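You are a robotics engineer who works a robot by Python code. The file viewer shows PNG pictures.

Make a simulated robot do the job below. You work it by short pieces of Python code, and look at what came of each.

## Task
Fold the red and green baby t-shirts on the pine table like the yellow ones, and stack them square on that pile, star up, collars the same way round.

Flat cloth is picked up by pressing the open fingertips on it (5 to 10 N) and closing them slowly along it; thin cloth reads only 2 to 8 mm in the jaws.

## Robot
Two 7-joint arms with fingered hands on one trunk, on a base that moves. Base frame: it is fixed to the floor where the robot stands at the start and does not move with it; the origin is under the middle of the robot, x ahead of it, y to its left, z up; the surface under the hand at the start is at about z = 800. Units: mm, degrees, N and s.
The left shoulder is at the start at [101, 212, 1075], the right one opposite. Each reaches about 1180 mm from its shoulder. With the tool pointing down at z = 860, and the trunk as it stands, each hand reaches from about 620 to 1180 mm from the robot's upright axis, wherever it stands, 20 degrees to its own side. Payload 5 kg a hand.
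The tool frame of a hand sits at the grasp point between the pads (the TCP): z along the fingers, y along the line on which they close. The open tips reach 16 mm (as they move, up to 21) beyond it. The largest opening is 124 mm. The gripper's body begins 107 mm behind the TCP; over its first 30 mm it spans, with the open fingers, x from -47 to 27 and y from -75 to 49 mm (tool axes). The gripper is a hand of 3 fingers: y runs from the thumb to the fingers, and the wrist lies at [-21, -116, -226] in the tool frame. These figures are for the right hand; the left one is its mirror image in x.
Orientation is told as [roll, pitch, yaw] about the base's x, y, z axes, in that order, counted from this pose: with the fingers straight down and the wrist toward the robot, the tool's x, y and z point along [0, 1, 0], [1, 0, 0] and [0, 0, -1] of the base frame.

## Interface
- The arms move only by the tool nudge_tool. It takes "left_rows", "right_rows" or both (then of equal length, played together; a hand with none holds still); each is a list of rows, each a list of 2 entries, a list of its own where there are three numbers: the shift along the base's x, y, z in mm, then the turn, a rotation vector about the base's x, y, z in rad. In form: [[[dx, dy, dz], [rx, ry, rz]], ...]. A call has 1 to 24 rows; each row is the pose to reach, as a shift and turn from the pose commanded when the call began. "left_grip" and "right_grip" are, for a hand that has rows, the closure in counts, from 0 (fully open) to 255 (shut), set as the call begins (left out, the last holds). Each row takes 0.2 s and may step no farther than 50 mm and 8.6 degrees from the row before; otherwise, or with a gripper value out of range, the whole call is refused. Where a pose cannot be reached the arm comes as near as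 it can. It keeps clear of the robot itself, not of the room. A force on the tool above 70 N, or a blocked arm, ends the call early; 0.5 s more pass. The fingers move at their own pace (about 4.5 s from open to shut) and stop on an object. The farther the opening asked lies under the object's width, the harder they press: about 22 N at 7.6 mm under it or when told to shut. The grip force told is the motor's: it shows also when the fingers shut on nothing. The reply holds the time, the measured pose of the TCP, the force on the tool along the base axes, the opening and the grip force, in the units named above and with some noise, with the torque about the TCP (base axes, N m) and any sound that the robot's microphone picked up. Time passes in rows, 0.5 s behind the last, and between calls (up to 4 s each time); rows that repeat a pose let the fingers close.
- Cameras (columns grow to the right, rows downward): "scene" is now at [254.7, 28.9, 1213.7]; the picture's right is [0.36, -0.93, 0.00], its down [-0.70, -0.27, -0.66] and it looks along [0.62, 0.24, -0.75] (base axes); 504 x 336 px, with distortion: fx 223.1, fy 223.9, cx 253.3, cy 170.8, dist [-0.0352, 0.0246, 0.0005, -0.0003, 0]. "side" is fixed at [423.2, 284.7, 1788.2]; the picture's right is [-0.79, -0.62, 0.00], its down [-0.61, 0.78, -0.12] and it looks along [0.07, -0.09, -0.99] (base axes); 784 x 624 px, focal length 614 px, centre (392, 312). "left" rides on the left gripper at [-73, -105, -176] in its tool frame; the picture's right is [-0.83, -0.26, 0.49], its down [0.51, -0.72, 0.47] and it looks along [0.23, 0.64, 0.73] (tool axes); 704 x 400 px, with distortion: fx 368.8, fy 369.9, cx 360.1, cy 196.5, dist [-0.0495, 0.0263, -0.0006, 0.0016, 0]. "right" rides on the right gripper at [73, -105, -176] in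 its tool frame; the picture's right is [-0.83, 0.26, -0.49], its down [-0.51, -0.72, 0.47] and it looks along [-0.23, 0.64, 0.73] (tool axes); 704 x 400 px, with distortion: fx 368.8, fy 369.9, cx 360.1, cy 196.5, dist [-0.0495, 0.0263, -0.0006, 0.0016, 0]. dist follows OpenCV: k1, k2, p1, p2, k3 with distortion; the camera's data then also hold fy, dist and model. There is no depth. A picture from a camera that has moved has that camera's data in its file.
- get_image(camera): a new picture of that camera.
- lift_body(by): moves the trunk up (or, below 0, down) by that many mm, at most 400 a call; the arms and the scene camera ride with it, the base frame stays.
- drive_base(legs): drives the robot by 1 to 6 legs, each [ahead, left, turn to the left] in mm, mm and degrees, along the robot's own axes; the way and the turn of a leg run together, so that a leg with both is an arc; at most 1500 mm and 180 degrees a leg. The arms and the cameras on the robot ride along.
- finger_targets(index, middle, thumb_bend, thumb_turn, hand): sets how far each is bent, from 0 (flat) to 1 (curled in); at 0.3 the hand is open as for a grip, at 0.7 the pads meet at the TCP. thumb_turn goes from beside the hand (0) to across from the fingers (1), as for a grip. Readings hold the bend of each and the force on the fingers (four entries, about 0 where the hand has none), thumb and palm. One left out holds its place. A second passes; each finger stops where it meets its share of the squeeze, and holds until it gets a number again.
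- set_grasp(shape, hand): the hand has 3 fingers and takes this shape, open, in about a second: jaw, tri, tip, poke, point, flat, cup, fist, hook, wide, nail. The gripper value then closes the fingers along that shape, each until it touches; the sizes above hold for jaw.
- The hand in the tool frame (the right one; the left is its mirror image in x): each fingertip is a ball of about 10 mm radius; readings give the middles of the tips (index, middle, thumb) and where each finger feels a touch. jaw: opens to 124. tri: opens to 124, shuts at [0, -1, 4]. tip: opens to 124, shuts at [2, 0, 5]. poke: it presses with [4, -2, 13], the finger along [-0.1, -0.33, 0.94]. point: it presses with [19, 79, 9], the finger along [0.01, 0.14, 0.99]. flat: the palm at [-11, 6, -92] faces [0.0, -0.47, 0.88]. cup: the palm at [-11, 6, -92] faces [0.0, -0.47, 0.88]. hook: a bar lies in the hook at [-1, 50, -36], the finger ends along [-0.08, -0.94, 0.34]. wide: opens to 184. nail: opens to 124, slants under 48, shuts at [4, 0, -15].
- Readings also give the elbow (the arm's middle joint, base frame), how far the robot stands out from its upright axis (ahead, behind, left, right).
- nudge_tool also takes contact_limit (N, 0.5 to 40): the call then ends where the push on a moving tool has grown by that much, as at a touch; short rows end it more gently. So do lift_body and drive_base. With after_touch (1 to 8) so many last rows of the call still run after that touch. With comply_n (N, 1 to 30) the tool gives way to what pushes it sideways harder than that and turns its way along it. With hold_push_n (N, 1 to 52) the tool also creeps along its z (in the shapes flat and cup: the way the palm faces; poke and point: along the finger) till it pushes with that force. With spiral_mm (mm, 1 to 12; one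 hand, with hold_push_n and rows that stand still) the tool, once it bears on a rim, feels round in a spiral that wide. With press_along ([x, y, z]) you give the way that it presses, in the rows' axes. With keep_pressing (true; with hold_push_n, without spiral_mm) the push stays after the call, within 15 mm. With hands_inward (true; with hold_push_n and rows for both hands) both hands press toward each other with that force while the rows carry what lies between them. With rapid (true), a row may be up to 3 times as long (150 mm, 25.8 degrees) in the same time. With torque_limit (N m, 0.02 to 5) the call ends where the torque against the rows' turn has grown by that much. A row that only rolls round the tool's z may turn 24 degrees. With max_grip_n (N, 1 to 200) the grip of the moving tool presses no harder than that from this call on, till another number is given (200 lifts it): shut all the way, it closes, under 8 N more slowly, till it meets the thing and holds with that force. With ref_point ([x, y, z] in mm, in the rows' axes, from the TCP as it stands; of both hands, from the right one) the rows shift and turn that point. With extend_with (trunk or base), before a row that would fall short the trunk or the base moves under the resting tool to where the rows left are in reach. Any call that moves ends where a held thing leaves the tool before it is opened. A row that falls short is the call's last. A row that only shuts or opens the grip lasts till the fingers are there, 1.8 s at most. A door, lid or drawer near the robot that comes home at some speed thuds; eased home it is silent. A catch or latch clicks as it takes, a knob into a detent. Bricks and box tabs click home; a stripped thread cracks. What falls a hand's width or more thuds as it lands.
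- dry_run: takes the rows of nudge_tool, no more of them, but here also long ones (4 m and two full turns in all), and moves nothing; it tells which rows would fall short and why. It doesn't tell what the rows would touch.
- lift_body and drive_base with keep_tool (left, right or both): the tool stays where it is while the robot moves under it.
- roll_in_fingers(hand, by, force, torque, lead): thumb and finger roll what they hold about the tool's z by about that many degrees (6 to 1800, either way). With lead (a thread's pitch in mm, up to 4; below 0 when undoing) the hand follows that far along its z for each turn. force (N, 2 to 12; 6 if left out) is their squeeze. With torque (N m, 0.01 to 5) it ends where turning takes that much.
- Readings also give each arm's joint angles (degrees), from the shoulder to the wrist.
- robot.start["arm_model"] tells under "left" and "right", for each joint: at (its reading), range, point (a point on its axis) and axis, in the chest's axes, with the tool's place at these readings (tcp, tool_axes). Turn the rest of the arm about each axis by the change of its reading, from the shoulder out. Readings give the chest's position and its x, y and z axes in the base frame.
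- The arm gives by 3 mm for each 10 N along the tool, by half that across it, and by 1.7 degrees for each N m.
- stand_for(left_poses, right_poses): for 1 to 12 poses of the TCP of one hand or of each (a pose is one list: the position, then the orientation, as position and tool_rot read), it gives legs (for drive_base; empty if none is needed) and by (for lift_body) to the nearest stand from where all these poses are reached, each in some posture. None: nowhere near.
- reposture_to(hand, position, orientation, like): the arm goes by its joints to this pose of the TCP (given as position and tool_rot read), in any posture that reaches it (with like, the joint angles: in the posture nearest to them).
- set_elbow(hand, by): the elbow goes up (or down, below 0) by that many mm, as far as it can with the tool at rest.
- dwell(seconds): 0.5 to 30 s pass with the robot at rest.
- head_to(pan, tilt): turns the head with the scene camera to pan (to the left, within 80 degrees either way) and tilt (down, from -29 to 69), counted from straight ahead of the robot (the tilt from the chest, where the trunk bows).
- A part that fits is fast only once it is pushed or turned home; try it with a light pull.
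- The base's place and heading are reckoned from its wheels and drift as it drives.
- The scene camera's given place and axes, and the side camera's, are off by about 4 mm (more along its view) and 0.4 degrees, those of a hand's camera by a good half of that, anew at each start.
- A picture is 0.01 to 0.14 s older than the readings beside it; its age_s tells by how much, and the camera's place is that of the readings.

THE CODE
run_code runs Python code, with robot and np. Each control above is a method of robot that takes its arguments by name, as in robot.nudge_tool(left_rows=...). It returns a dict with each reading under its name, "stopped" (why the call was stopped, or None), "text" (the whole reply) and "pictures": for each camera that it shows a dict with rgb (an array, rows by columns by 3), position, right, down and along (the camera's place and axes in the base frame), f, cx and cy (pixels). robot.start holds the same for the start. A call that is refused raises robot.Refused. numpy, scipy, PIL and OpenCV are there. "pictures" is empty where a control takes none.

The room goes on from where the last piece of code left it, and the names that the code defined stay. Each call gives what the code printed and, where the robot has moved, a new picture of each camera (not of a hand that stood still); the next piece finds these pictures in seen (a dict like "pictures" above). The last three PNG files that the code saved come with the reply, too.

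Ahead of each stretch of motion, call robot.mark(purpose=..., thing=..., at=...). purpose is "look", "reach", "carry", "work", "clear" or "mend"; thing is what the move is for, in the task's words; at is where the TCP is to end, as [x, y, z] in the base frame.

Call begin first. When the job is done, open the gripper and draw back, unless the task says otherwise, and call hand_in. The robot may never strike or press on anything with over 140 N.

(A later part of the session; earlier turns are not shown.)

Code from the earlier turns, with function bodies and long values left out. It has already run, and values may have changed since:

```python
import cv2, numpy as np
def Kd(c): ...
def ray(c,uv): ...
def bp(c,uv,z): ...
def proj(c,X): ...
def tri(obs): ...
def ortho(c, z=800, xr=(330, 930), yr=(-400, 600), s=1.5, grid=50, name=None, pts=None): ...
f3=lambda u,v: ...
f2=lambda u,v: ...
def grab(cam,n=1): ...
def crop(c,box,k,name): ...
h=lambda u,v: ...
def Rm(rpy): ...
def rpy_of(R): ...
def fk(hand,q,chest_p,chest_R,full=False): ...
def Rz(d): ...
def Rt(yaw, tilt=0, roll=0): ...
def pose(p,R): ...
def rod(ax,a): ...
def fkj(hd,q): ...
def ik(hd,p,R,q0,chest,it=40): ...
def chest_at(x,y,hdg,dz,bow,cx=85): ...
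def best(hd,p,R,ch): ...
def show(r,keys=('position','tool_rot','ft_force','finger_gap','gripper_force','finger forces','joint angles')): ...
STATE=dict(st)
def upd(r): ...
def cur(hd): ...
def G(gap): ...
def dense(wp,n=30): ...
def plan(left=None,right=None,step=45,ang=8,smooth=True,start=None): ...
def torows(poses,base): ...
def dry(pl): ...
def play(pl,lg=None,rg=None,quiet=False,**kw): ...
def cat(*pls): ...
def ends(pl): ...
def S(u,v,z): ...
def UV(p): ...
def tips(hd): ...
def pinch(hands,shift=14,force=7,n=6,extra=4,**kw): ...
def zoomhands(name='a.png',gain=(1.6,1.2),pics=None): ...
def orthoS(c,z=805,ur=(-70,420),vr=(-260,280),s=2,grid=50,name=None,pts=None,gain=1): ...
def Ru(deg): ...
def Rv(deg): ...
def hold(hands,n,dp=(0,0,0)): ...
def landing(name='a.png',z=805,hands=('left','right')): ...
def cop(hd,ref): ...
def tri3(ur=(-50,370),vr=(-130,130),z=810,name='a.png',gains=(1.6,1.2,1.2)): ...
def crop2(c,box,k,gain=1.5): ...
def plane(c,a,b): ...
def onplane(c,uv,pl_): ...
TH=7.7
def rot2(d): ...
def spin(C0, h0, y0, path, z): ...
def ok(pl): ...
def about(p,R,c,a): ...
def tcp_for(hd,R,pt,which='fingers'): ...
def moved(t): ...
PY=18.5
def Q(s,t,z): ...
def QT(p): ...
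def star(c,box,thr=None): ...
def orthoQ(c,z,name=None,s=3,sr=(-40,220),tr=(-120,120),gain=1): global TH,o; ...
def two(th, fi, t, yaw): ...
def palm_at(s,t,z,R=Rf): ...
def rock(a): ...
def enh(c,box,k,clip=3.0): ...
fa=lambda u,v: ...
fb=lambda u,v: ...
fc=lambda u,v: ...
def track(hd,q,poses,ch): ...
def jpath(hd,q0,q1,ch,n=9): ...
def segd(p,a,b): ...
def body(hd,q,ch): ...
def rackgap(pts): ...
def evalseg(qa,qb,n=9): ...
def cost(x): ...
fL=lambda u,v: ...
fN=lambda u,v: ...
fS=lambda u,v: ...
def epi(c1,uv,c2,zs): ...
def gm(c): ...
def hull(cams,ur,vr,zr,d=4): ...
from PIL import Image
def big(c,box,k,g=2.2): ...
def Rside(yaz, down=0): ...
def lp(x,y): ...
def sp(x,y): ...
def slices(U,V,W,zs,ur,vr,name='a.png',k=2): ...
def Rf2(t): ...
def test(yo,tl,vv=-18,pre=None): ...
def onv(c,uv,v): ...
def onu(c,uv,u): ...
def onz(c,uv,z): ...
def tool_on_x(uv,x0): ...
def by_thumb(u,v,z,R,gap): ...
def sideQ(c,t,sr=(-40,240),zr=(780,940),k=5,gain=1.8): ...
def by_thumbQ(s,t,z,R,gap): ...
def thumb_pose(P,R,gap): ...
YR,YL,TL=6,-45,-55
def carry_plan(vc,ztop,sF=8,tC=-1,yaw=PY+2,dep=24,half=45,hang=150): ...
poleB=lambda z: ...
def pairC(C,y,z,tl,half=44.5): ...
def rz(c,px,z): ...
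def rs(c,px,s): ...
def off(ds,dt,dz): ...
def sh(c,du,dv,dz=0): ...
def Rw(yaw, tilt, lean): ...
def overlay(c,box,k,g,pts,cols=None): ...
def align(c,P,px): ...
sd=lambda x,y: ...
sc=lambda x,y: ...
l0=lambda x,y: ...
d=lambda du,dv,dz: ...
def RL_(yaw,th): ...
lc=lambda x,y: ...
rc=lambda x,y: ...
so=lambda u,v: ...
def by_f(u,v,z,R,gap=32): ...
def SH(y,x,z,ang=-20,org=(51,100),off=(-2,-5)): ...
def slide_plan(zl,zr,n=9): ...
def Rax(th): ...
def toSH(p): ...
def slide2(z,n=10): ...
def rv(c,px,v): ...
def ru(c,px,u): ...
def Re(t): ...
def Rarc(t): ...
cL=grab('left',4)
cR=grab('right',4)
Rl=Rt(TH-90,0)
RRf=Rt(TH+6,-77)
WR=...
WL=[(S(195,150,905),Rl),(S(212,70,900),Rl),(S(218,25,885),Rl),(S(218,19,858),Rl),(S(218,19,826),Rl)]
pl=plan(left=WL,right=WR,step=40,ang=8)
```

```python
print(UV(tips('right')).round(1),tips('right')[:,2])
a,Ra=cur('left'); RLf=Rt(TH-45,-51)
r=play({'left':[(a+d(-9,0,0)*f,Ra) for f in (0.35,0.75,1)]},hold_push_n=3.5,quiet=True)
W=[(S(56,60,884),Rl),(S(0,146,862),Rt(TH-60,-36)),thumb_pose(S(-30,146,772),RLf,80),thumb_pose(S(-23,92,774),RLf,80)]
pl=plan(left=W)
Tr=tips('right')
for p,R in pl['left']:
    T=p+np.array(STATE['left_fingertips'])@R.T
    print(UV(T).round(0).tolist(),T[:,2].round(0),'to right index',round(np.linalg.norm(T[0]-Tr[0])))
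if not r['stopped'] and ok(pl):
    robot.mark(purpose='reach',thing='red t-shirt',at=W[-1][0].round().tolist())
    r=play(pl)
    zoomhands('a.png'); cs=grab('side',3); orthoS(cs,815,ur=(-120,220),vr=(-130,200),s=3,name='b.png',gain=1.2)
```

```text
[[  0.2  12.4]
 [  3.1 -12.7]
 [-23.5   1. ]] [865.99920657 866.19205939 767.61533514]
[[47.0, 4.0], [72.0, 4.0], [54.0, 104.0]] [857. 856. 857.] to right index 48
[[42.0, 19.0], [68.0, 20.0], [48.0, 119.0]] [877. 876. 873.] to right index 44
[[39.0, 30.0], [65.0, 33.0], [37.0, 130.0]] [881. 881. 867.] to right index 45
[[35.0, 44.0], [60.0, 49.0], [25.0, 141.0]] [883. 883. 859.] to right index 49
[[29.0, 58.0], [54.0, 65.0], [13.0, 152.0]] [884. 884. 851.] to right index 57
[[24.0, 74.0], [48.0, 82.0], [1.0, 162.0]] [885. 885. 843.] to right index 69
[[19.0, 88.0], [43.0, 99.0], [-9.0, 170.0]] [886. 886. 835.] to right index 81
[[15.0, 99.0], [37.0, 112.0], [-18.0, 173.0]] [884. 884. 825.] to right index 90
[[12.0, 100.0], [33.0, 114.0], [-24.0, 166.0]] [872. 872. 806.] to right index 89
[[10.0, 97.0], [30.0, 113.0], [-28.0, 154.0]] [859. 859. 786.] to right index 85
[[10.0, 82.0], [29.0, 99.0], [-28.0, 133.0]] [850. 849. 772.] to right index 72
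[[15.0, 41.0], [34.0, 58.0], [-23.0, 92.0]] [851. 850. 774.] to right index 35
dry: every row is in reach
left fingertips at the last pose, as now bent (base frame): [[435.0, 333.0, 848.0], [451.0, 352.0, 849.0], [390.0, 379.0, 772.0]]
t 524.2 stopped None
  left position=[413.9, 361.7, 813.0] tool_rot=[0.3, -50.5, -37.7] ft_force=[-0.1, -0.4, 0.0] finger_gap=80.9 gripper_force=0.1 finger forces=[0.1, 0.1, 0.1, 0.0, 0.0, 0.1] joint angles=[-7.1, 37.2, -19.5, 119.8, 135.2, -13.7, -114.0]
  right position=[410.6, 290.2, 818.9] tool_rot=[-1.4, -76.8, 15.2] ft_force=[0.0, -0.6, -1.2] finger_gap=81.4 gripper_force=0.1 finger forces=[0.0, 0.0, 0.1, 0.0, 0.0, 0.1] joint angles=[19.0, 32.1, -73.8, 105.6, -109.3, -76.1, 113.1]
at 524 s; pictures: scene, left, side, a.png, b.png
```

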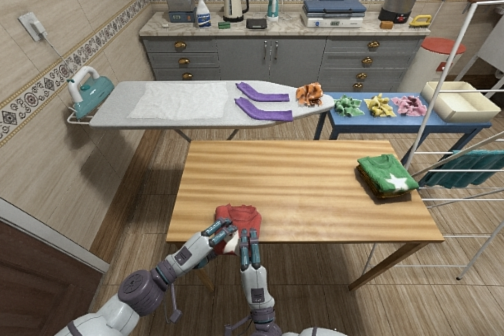

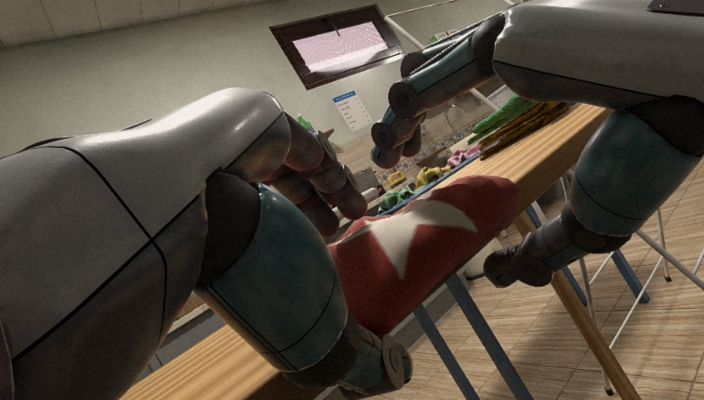

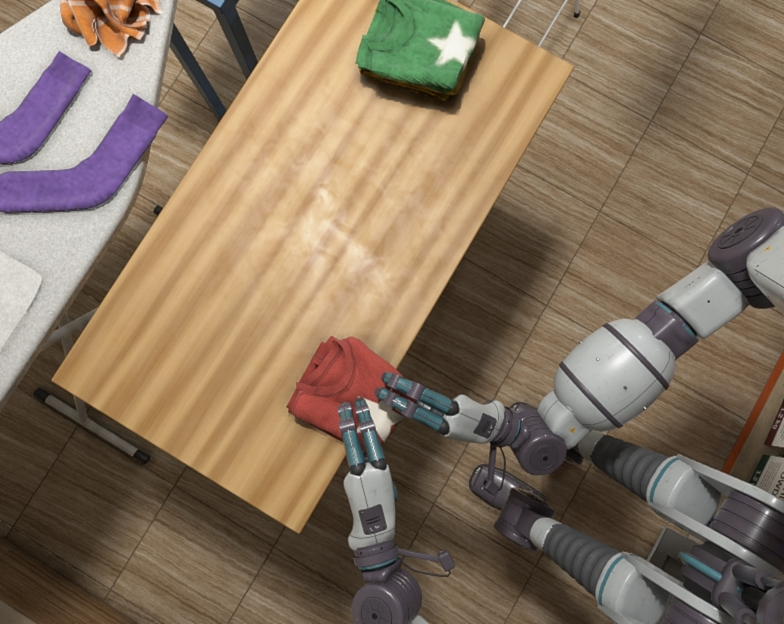

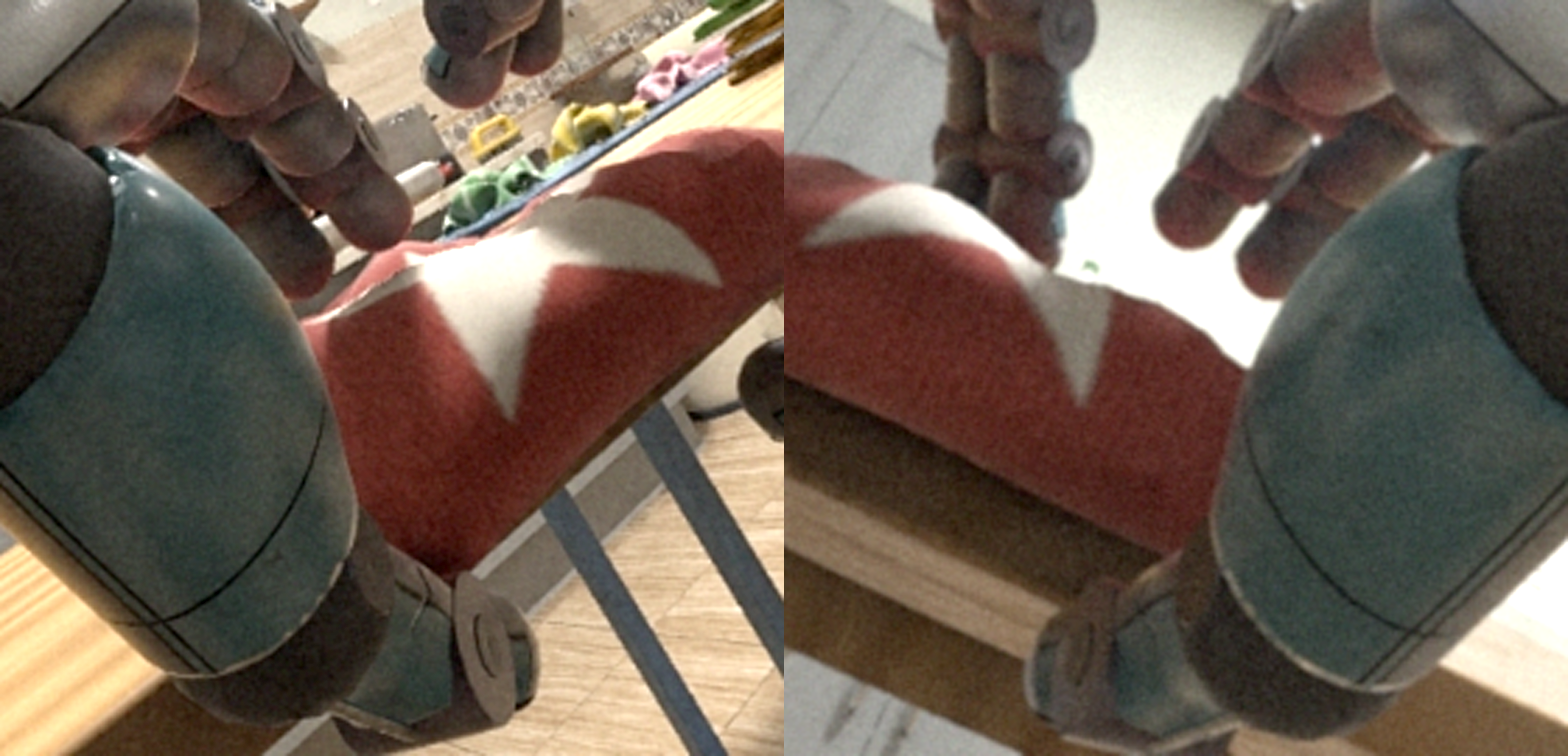

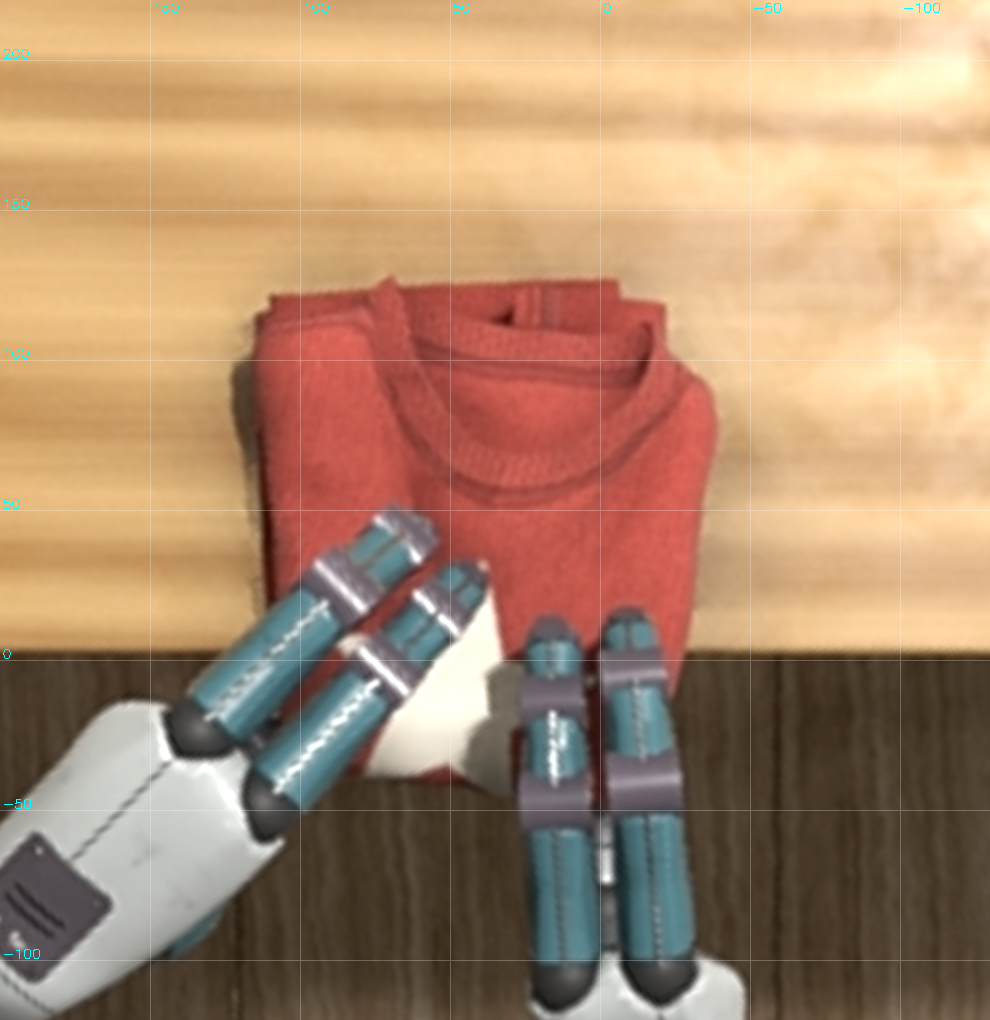

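```python
pL=S(-12,84.5,816); pR=S(-17,-3.5,815)
a=cur('left')[0]; b=cur('right')[0]
n=11
pl={'left':[(a+(pL-a)*min(1,(i+1)/n),RLf) for i in range(n+4)],'right':[(b+(pR-b)*min(1,(i+1)/n),RRf) for i in range(n+4)]}
if ok(pl):
    r=play(pl,255,255,max_grip_n=12)
    zoomhands('a.png'); cs=grab('side',3); orthoS(cs,815,ur=(-120,220),vr=(-130,200),s=3,name='b.png',gain=1.2)
```

```text
dry: every row is in reach
left fingertips at the last pose, as now bent (base frame): [[425.0, 345.0, 852.0], [439.0, 363.0, 852.0], [379.0, 390.0, 774.0]]
right fingertips at the last pose, as now bent (base frame): [[422.0, 297.0, 863.0], [428.0, 273.0, 862.0], [401.0, 283.0, 763.0]]
t 527.7 stopped None
  left position=[402.0, 372.0, 817.2] tool_rot=[-0.3, -51.0, -37.3] ft_force=[0.4, -1.7, 3.1] finger_gap=0.0 gripper_force=12.4 finger forces=[0.0, 0.0, 0.1, 0.1, 0.0, 0.0] joint angles=[-9.8, 36.8, -16.6, 120.5, 135.5, -16.0, -114.1]
  right position=[409.2, 284.7, 815.2] tool_rot=[0.8, -76.9, 12.5] ft_force=[0.2, -0.2, -0.4] finger_gap=0.0 gripper_force=11.9 finger forces=[0.0, 0.0, 0.0, 0.0, 0.1, 0.1] joint angles=[18.6, 32.2, -73.7, 105.1, -109.5, -77.0, 113.9]
at 528 s; pictures: scene, right, left, side, a.png, b.png
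```

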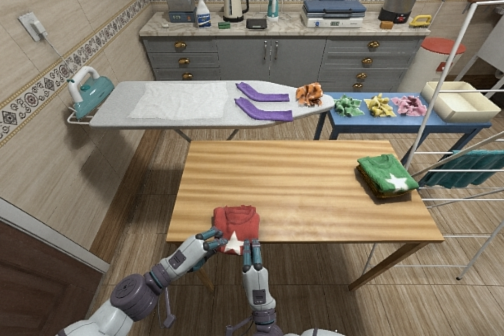

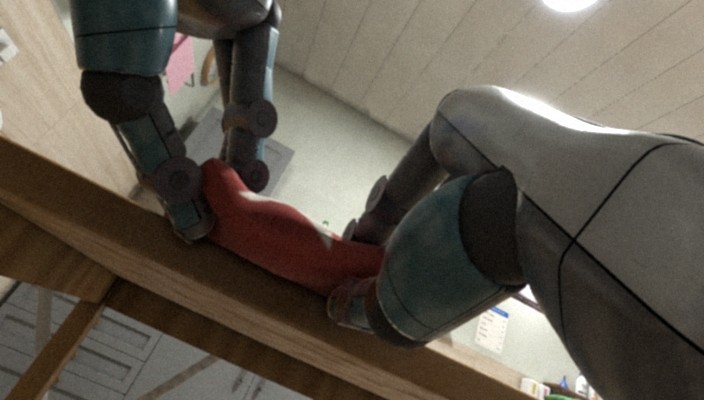

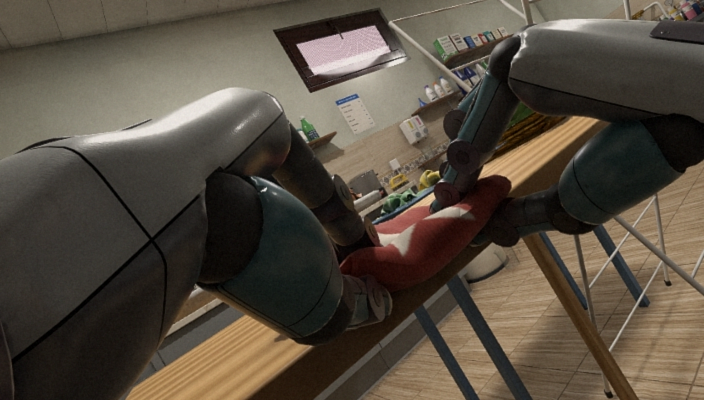

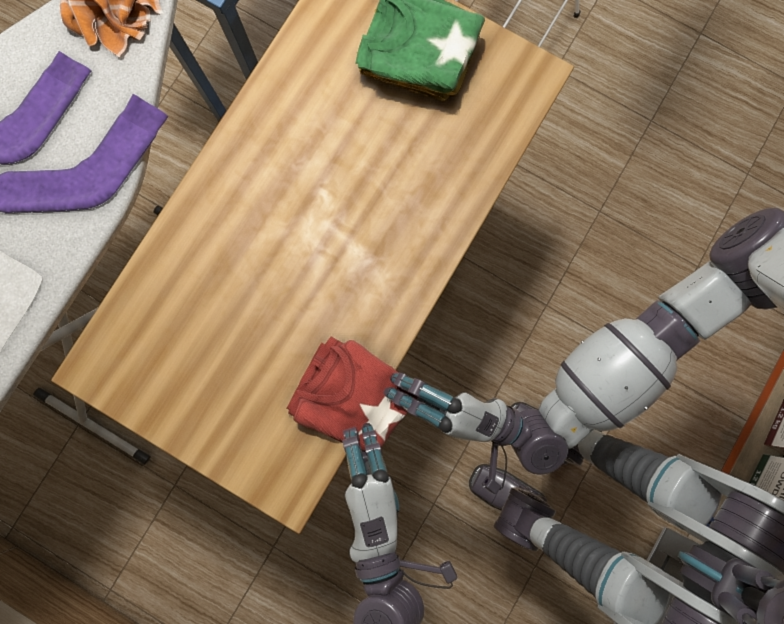

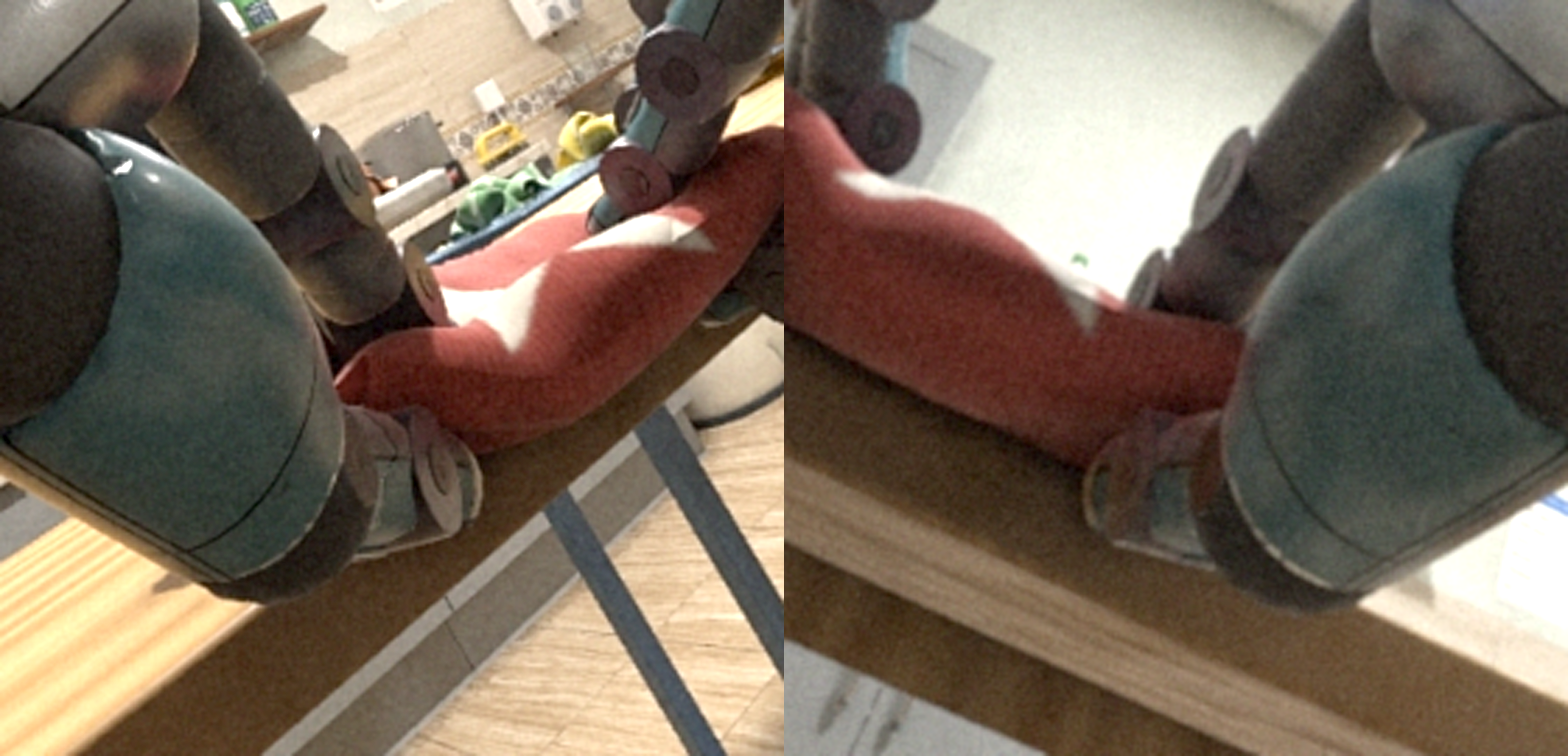

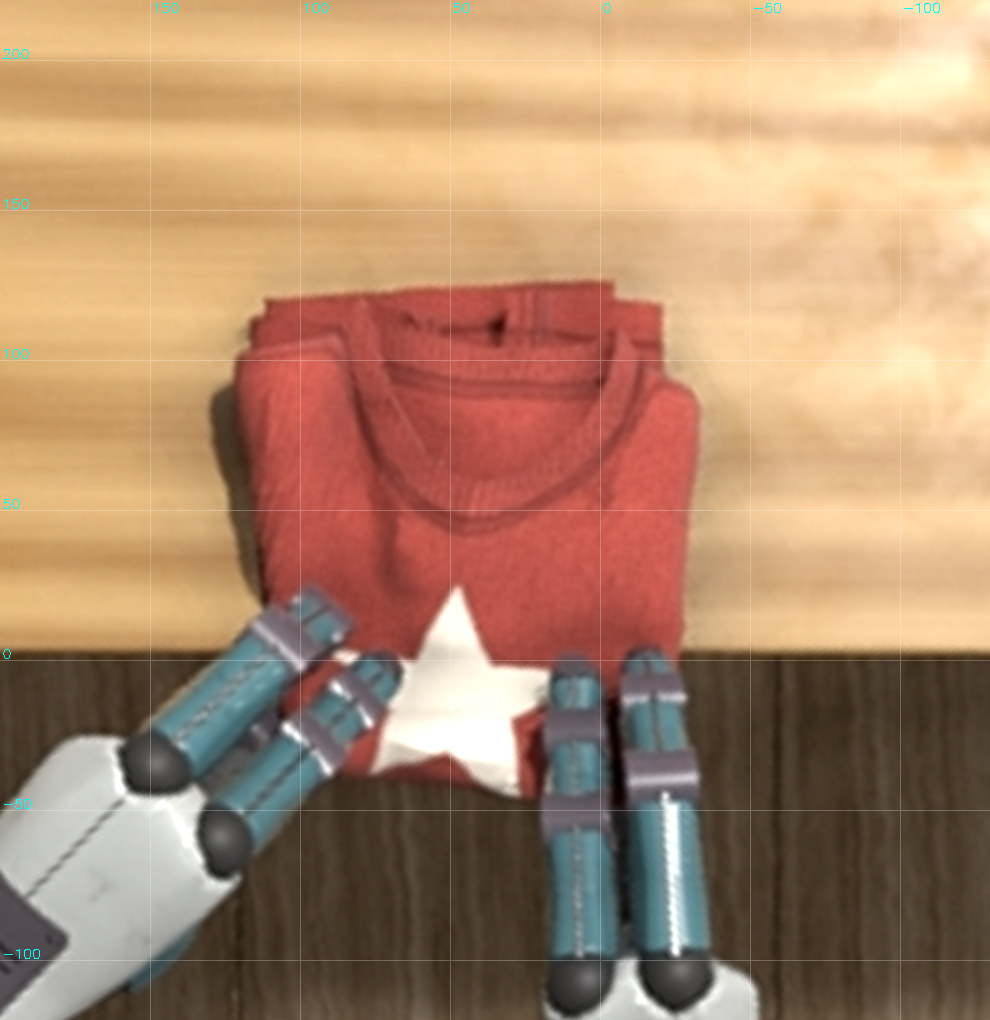

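```python
def pairD(C,y,z,tl,tr=None):
    e1=np.array([np.cos(np.radians(y)),np.sin(np.radians(y)),0]); e2=np.array([-e1[1],e1[0],0]); C=np.array([C[0],C[1],z]); h=e1*2.5+e2*44
    return (C+h,Rt(y+YL,tl)),(C-h,Rt(y+YR,tl if tr is None else tr))
ZT=871
way=[pairD(S(-12,40.5,0),TH,862,-54,-66),pairD(S(36,28,0),TH,940,-52,-54),pairD(S(130,-55,0),TH+2,1015,-47,-46),pairD(S(250,-320,0),TH+8,1055,-45),pairD(Q(168,-3,0),PY+1,ZT+150+22,-45)]
WL=[w[0] for w in way]; WR=[w[1] for w in way]
pl=plan(left=WL,right=WR,step=34,ang=6)
print(len(pl['left']))
if ok(pl):
    robot.mark(purpose='carry',thing='red t-shirt',at=WR[-1][0].round().tolist())
    r=play(pl)
    cs=grab('side',3); cL=grab('left',2); cR=grab('right',2)
    Image.fromarray(big(cR,(0,100,420,400),3,1.8)).save('a.png'); Image.fromarray(big(cL,(280,100,704,400),3,2.2)).save('b.png'); Image.fromarray(big(cs,(280,0,420,100),8,1.3)).save('c.png')
```

```text
24
dry: every row is in reach
left fingertips at the last pose, as now bent (base frame): [[802.0, -134.0, 1044.0], [812.0, -111.0, 1043.0], [789.0, -118.0, 1027.0]]
right fingertips at the last pose, as now bent (base frame): [[825.0, -195.0, 1043.0], [835.0, -217.0, 1042.0], [814.0, -210.0, 1027.0]]
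t 534.0 stopped None
  left position=[797.3, -123.3, 1042.3] tool_rot=[0.1, -45.0, -25.3] ft_force=[0.0, -2.2, -0.1] finger_gap=0.0 gripper_force=11.8 finger forces=[0.1, 0.1, 0.1, 0.0, 0.0, 0.0] joint angles=[66.1, -9.7, -65.5, 77.1, -19.7, -43.9, 58.5]
  right position=[822.4, -207.2, 1041.1] tool_rot=[0.5, -45.0, 25.4] ft_force=[0.2, 1.0, -1.4] finger_gap=0.0 gripper_force=12.0 finger forces=[0.0, 0.0, 0.0, 0.0, 0.1, 0.0] joint angles=[29.8, 71.0, -19.6, 91.8, -33.4, 10.4, 103.7]
at 535 s; pictures: scene, right, left, side, a.png, b.png, c.png
```

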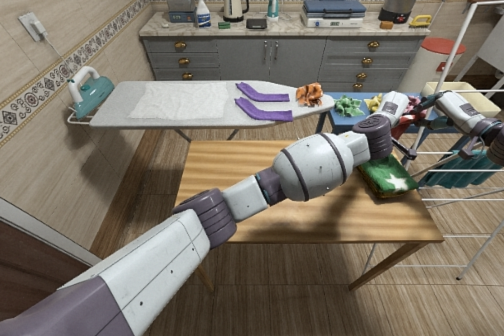

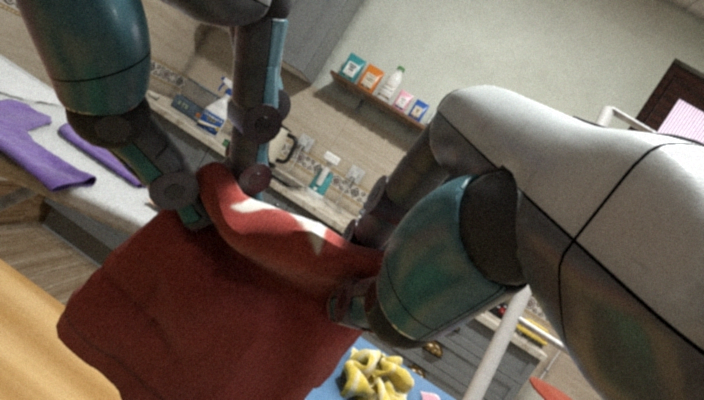

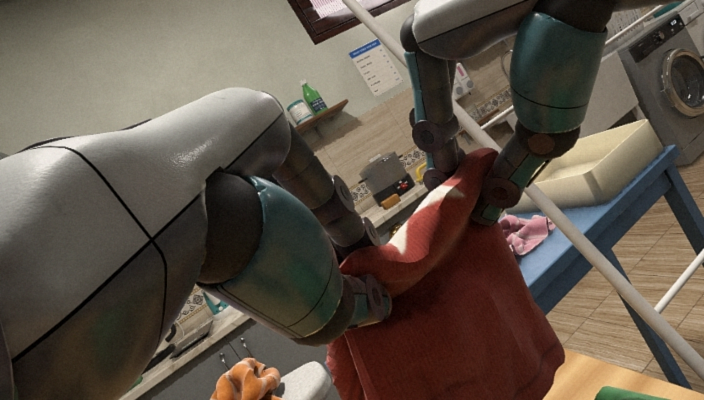

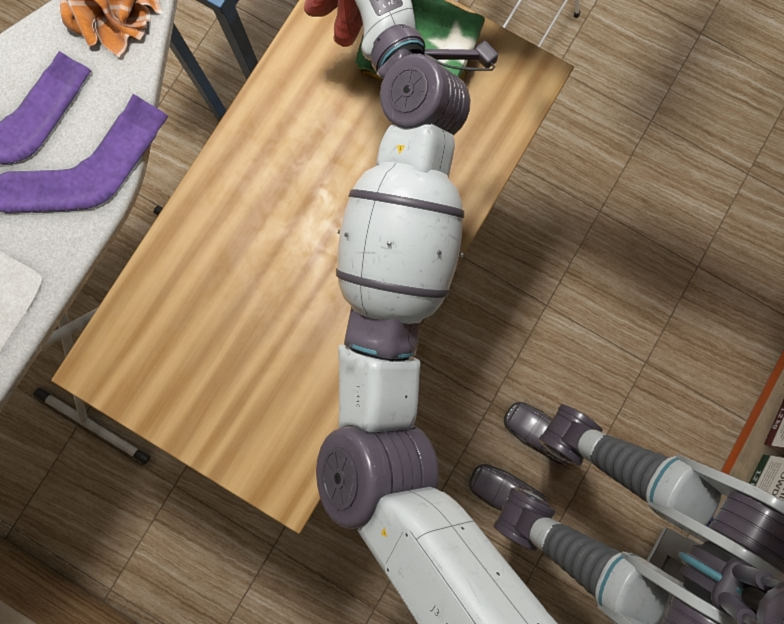

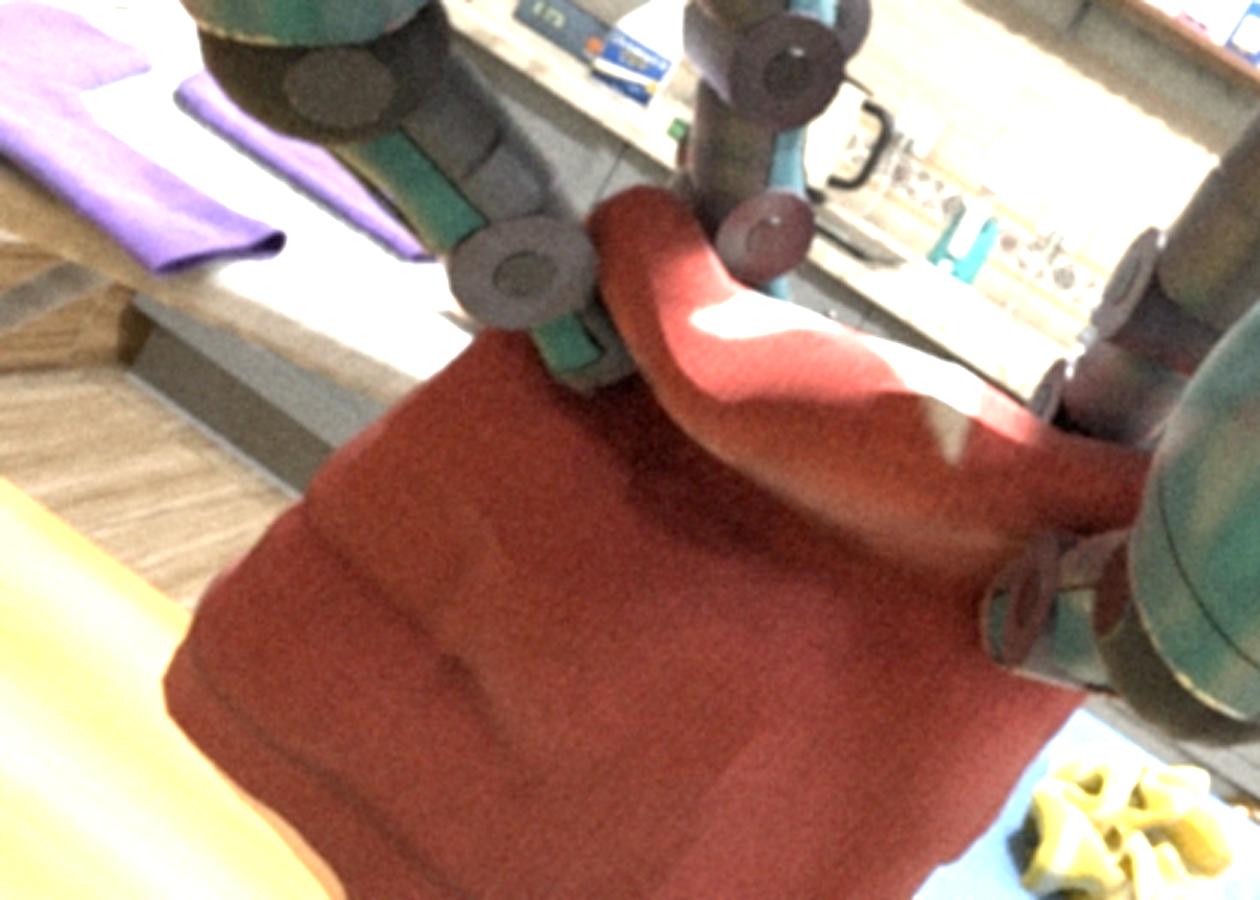

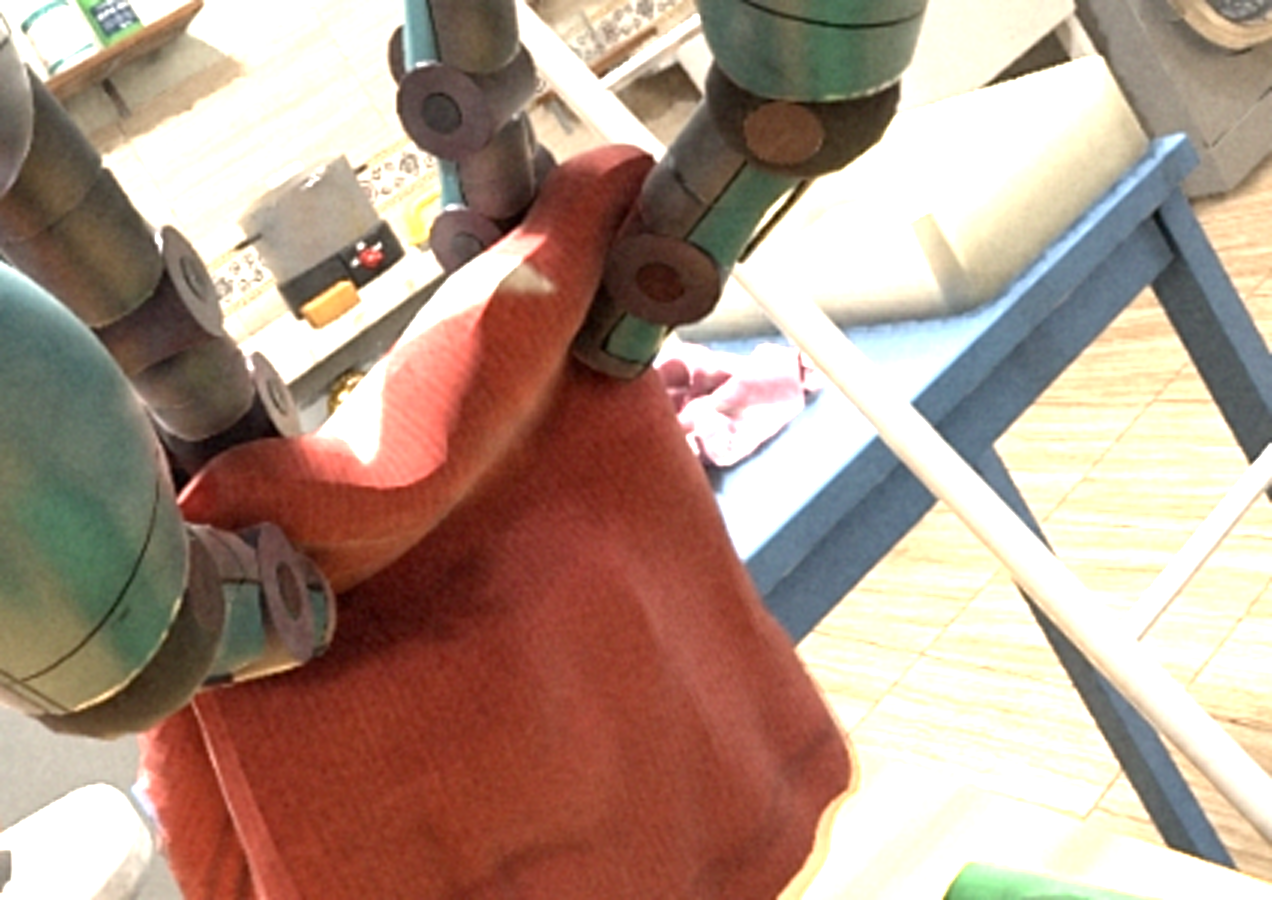

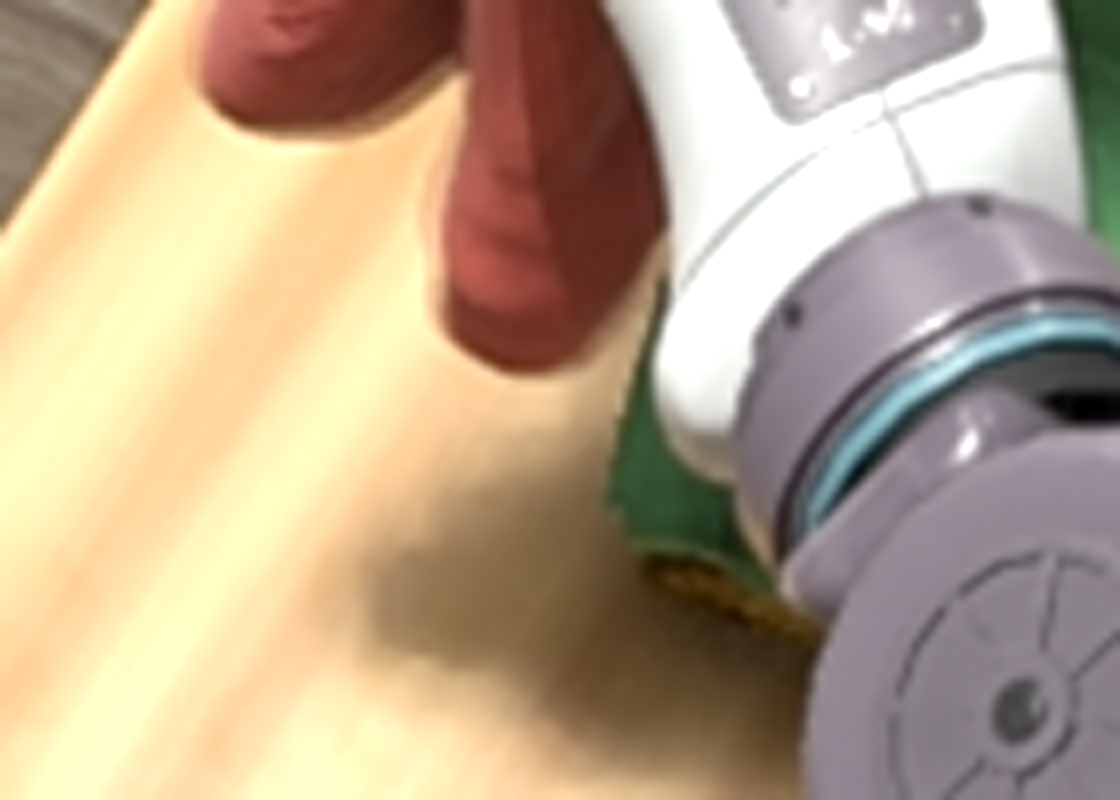

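```python
cs=grab('side',3); cL=grab('left',2); cR=grab('right',2)
Image.fromarray(np.hstack([big(cR,(30,260,190,400),4,1.8),big(cL,(460,260,620,400),4,2.2)])).save('a.png'); Image.fromarray(big(cs,(280,0,420,100),8,1.3)).save('c.png')
for obs in ([(cR,(55,330)),(cs,(346,45))],):
    X,e=tri(obs); print(QT(X).round(0),X[2],e)
for nm,c,px in (('R hem left',cR,(55,330)),('L hem right',cL,(564,355)),('L hem',cL,(540,399)),('R hem',cR,(114,399))):
    print(nm,[(z,QT(rz(c,px,z)).round(0).tolist()) for z in (915,905,895,885)])
```

```text
[181.  91.] 911.8 [1.1 1.1]
R hem left [(915, [175.0, 90.0]), (905, [187.0, 95.0]), (895, [199.0, 100.0]), (885, [211.0, 105.0])]
L hem right [(915, [147.0, -42.0]), (905, [157.0, -52.0]), (895, [166.0, -61.0]), (885, [176.0, -71.0])]
L hem [(915, [145.0, -4.0]), (905, [155.0, -12.0]), (895, [164.0, -19.0]), (885, [174.0, -26.0])]
R hem [(915, [152.0, 36.0]), (905, [163.0, 38.0]), (895, [173.0, 40.0]), (885, [184.0, 41.0])]
at 536 s; pictures: a.png, c.png
```

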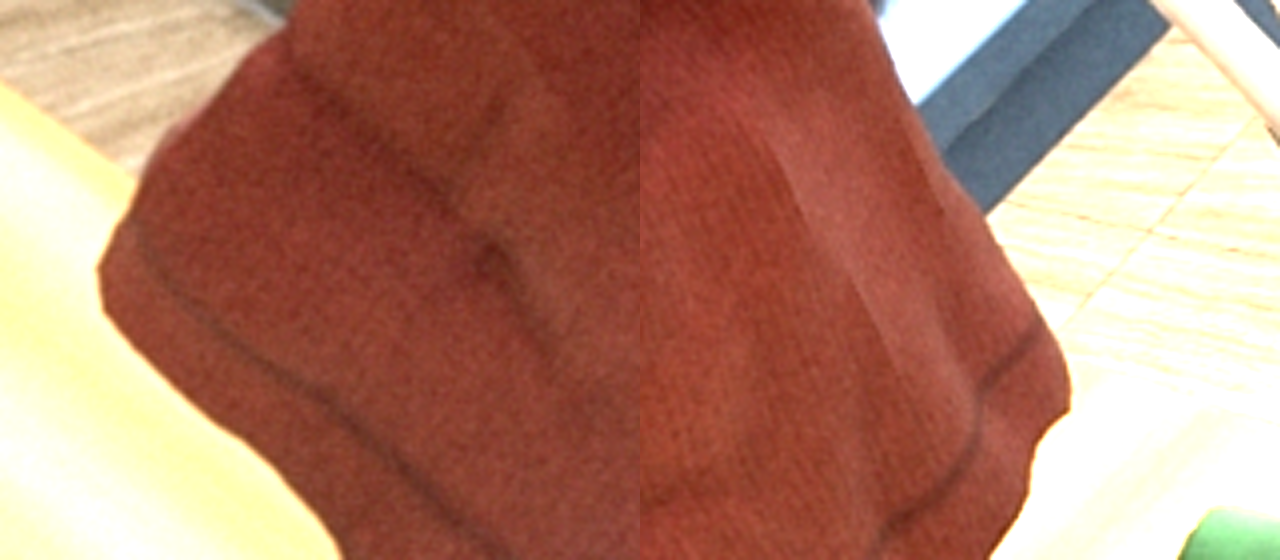

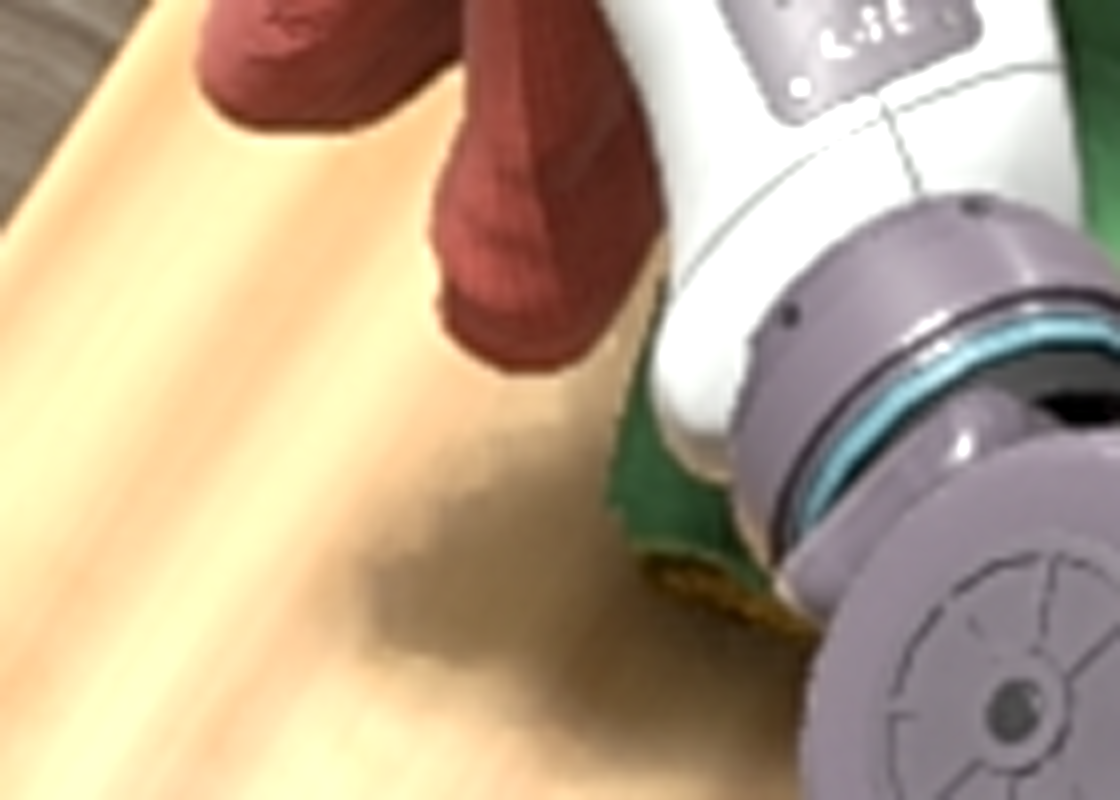

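```python
def pairE(s,t,y,z,tl,ang):
    e1=np.array([np.cos(np.radians(y)),np.sin(np.radians(y)),0]); e2=np.array([-e1[1],e1[0],0]); C=Q(s,t,z)
    dirn=e1*np.cos(np.radians(ang))-np.array([0,0,1.])*np.sin(np.radians(ang)); h=dirn*3.2+e2*44
    return (C+h,Rt(y+YL,tl)),(C-h,Rt(y+YR,tl))
way=[pairE(s,-4,PY+1,z,tl,an) for s,z,tl,an in ((168,1024,-45,85),(163,1006,-45,82),(140,994,-46,72),(101,970,-48,54),(69,941,-51,34),(48,915,-53.5,14),(38.5,899,-55,0))]
WL=[w[0] for w in way]; WR=[w[1] for w in way]
pl=plan(left=WL,right=WR,step=15,ang=4)
print(len(pl['left']))
if ok(pl):
    robot.mark(purpose='carry',thing='red t-shirt',at=WR[-1][0].round().tolist())
    r=play(pl)
    cs=grab('side',3); cL=grab('left',3); cR=grab('right',3); cc=grab('scene',4)
    Image.fromarray(big(cR,(0,100,420,400),3,1.8)).save('a.png'); Image.fromarray(big(cL,(280,100,704,400),3,2.2)).save('b.png')
    Image.fromarray(np.hstack([orthoQ(cc,888,gain=1.1),orthoQ(cs,888,gain=1.2)])).save('c.png')
```

```text
15
dry: every row is in reach
left fingertips at the last pose, as now bent (base frame): [[679.0, -175.0, 901.0], [689.0, -153.0, 901.0], [669.0, -160.0, 884.0]]
right fingertips at the last pose, as now bent (base frame): [[700.0, -237.0, 901.0], [710.0, -259.0, 901.0], [692.0, -251.0, 883.0]]
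t 539.1 stopped None
  left position=[675.2, -163.6, 899.3] tool_rot=[0.2, -55.2, -25.9] ft_force=[-0.1, -2.3, 0.2] finger_gap=0.0 gripper_force=11.9 finger forces=[0.0, 0.0, 0.0, 0.1, 0.1, 0.1] joint angles=[62.9, -7.3, -91.0, 75.9, -51.0, -52.9, 98.4]
  right position=[698.5, -248.9, 901.7] tool_rot=[-0.6, -55.4, 25.7] ft_force=[0.1, 1.0, -1.2] finger_gap=0.0 gripper_force=11.9 finger forces=[0.0, 0.0, 0.1, 0.0, 0.0, 0.0] joint angles=[2.1, 43.6, 15.7, 90.1, -32.3, 29.5, 77.0]
at 540 s; pictures: scene, right, left, side, a.png, b.png, c.png
```

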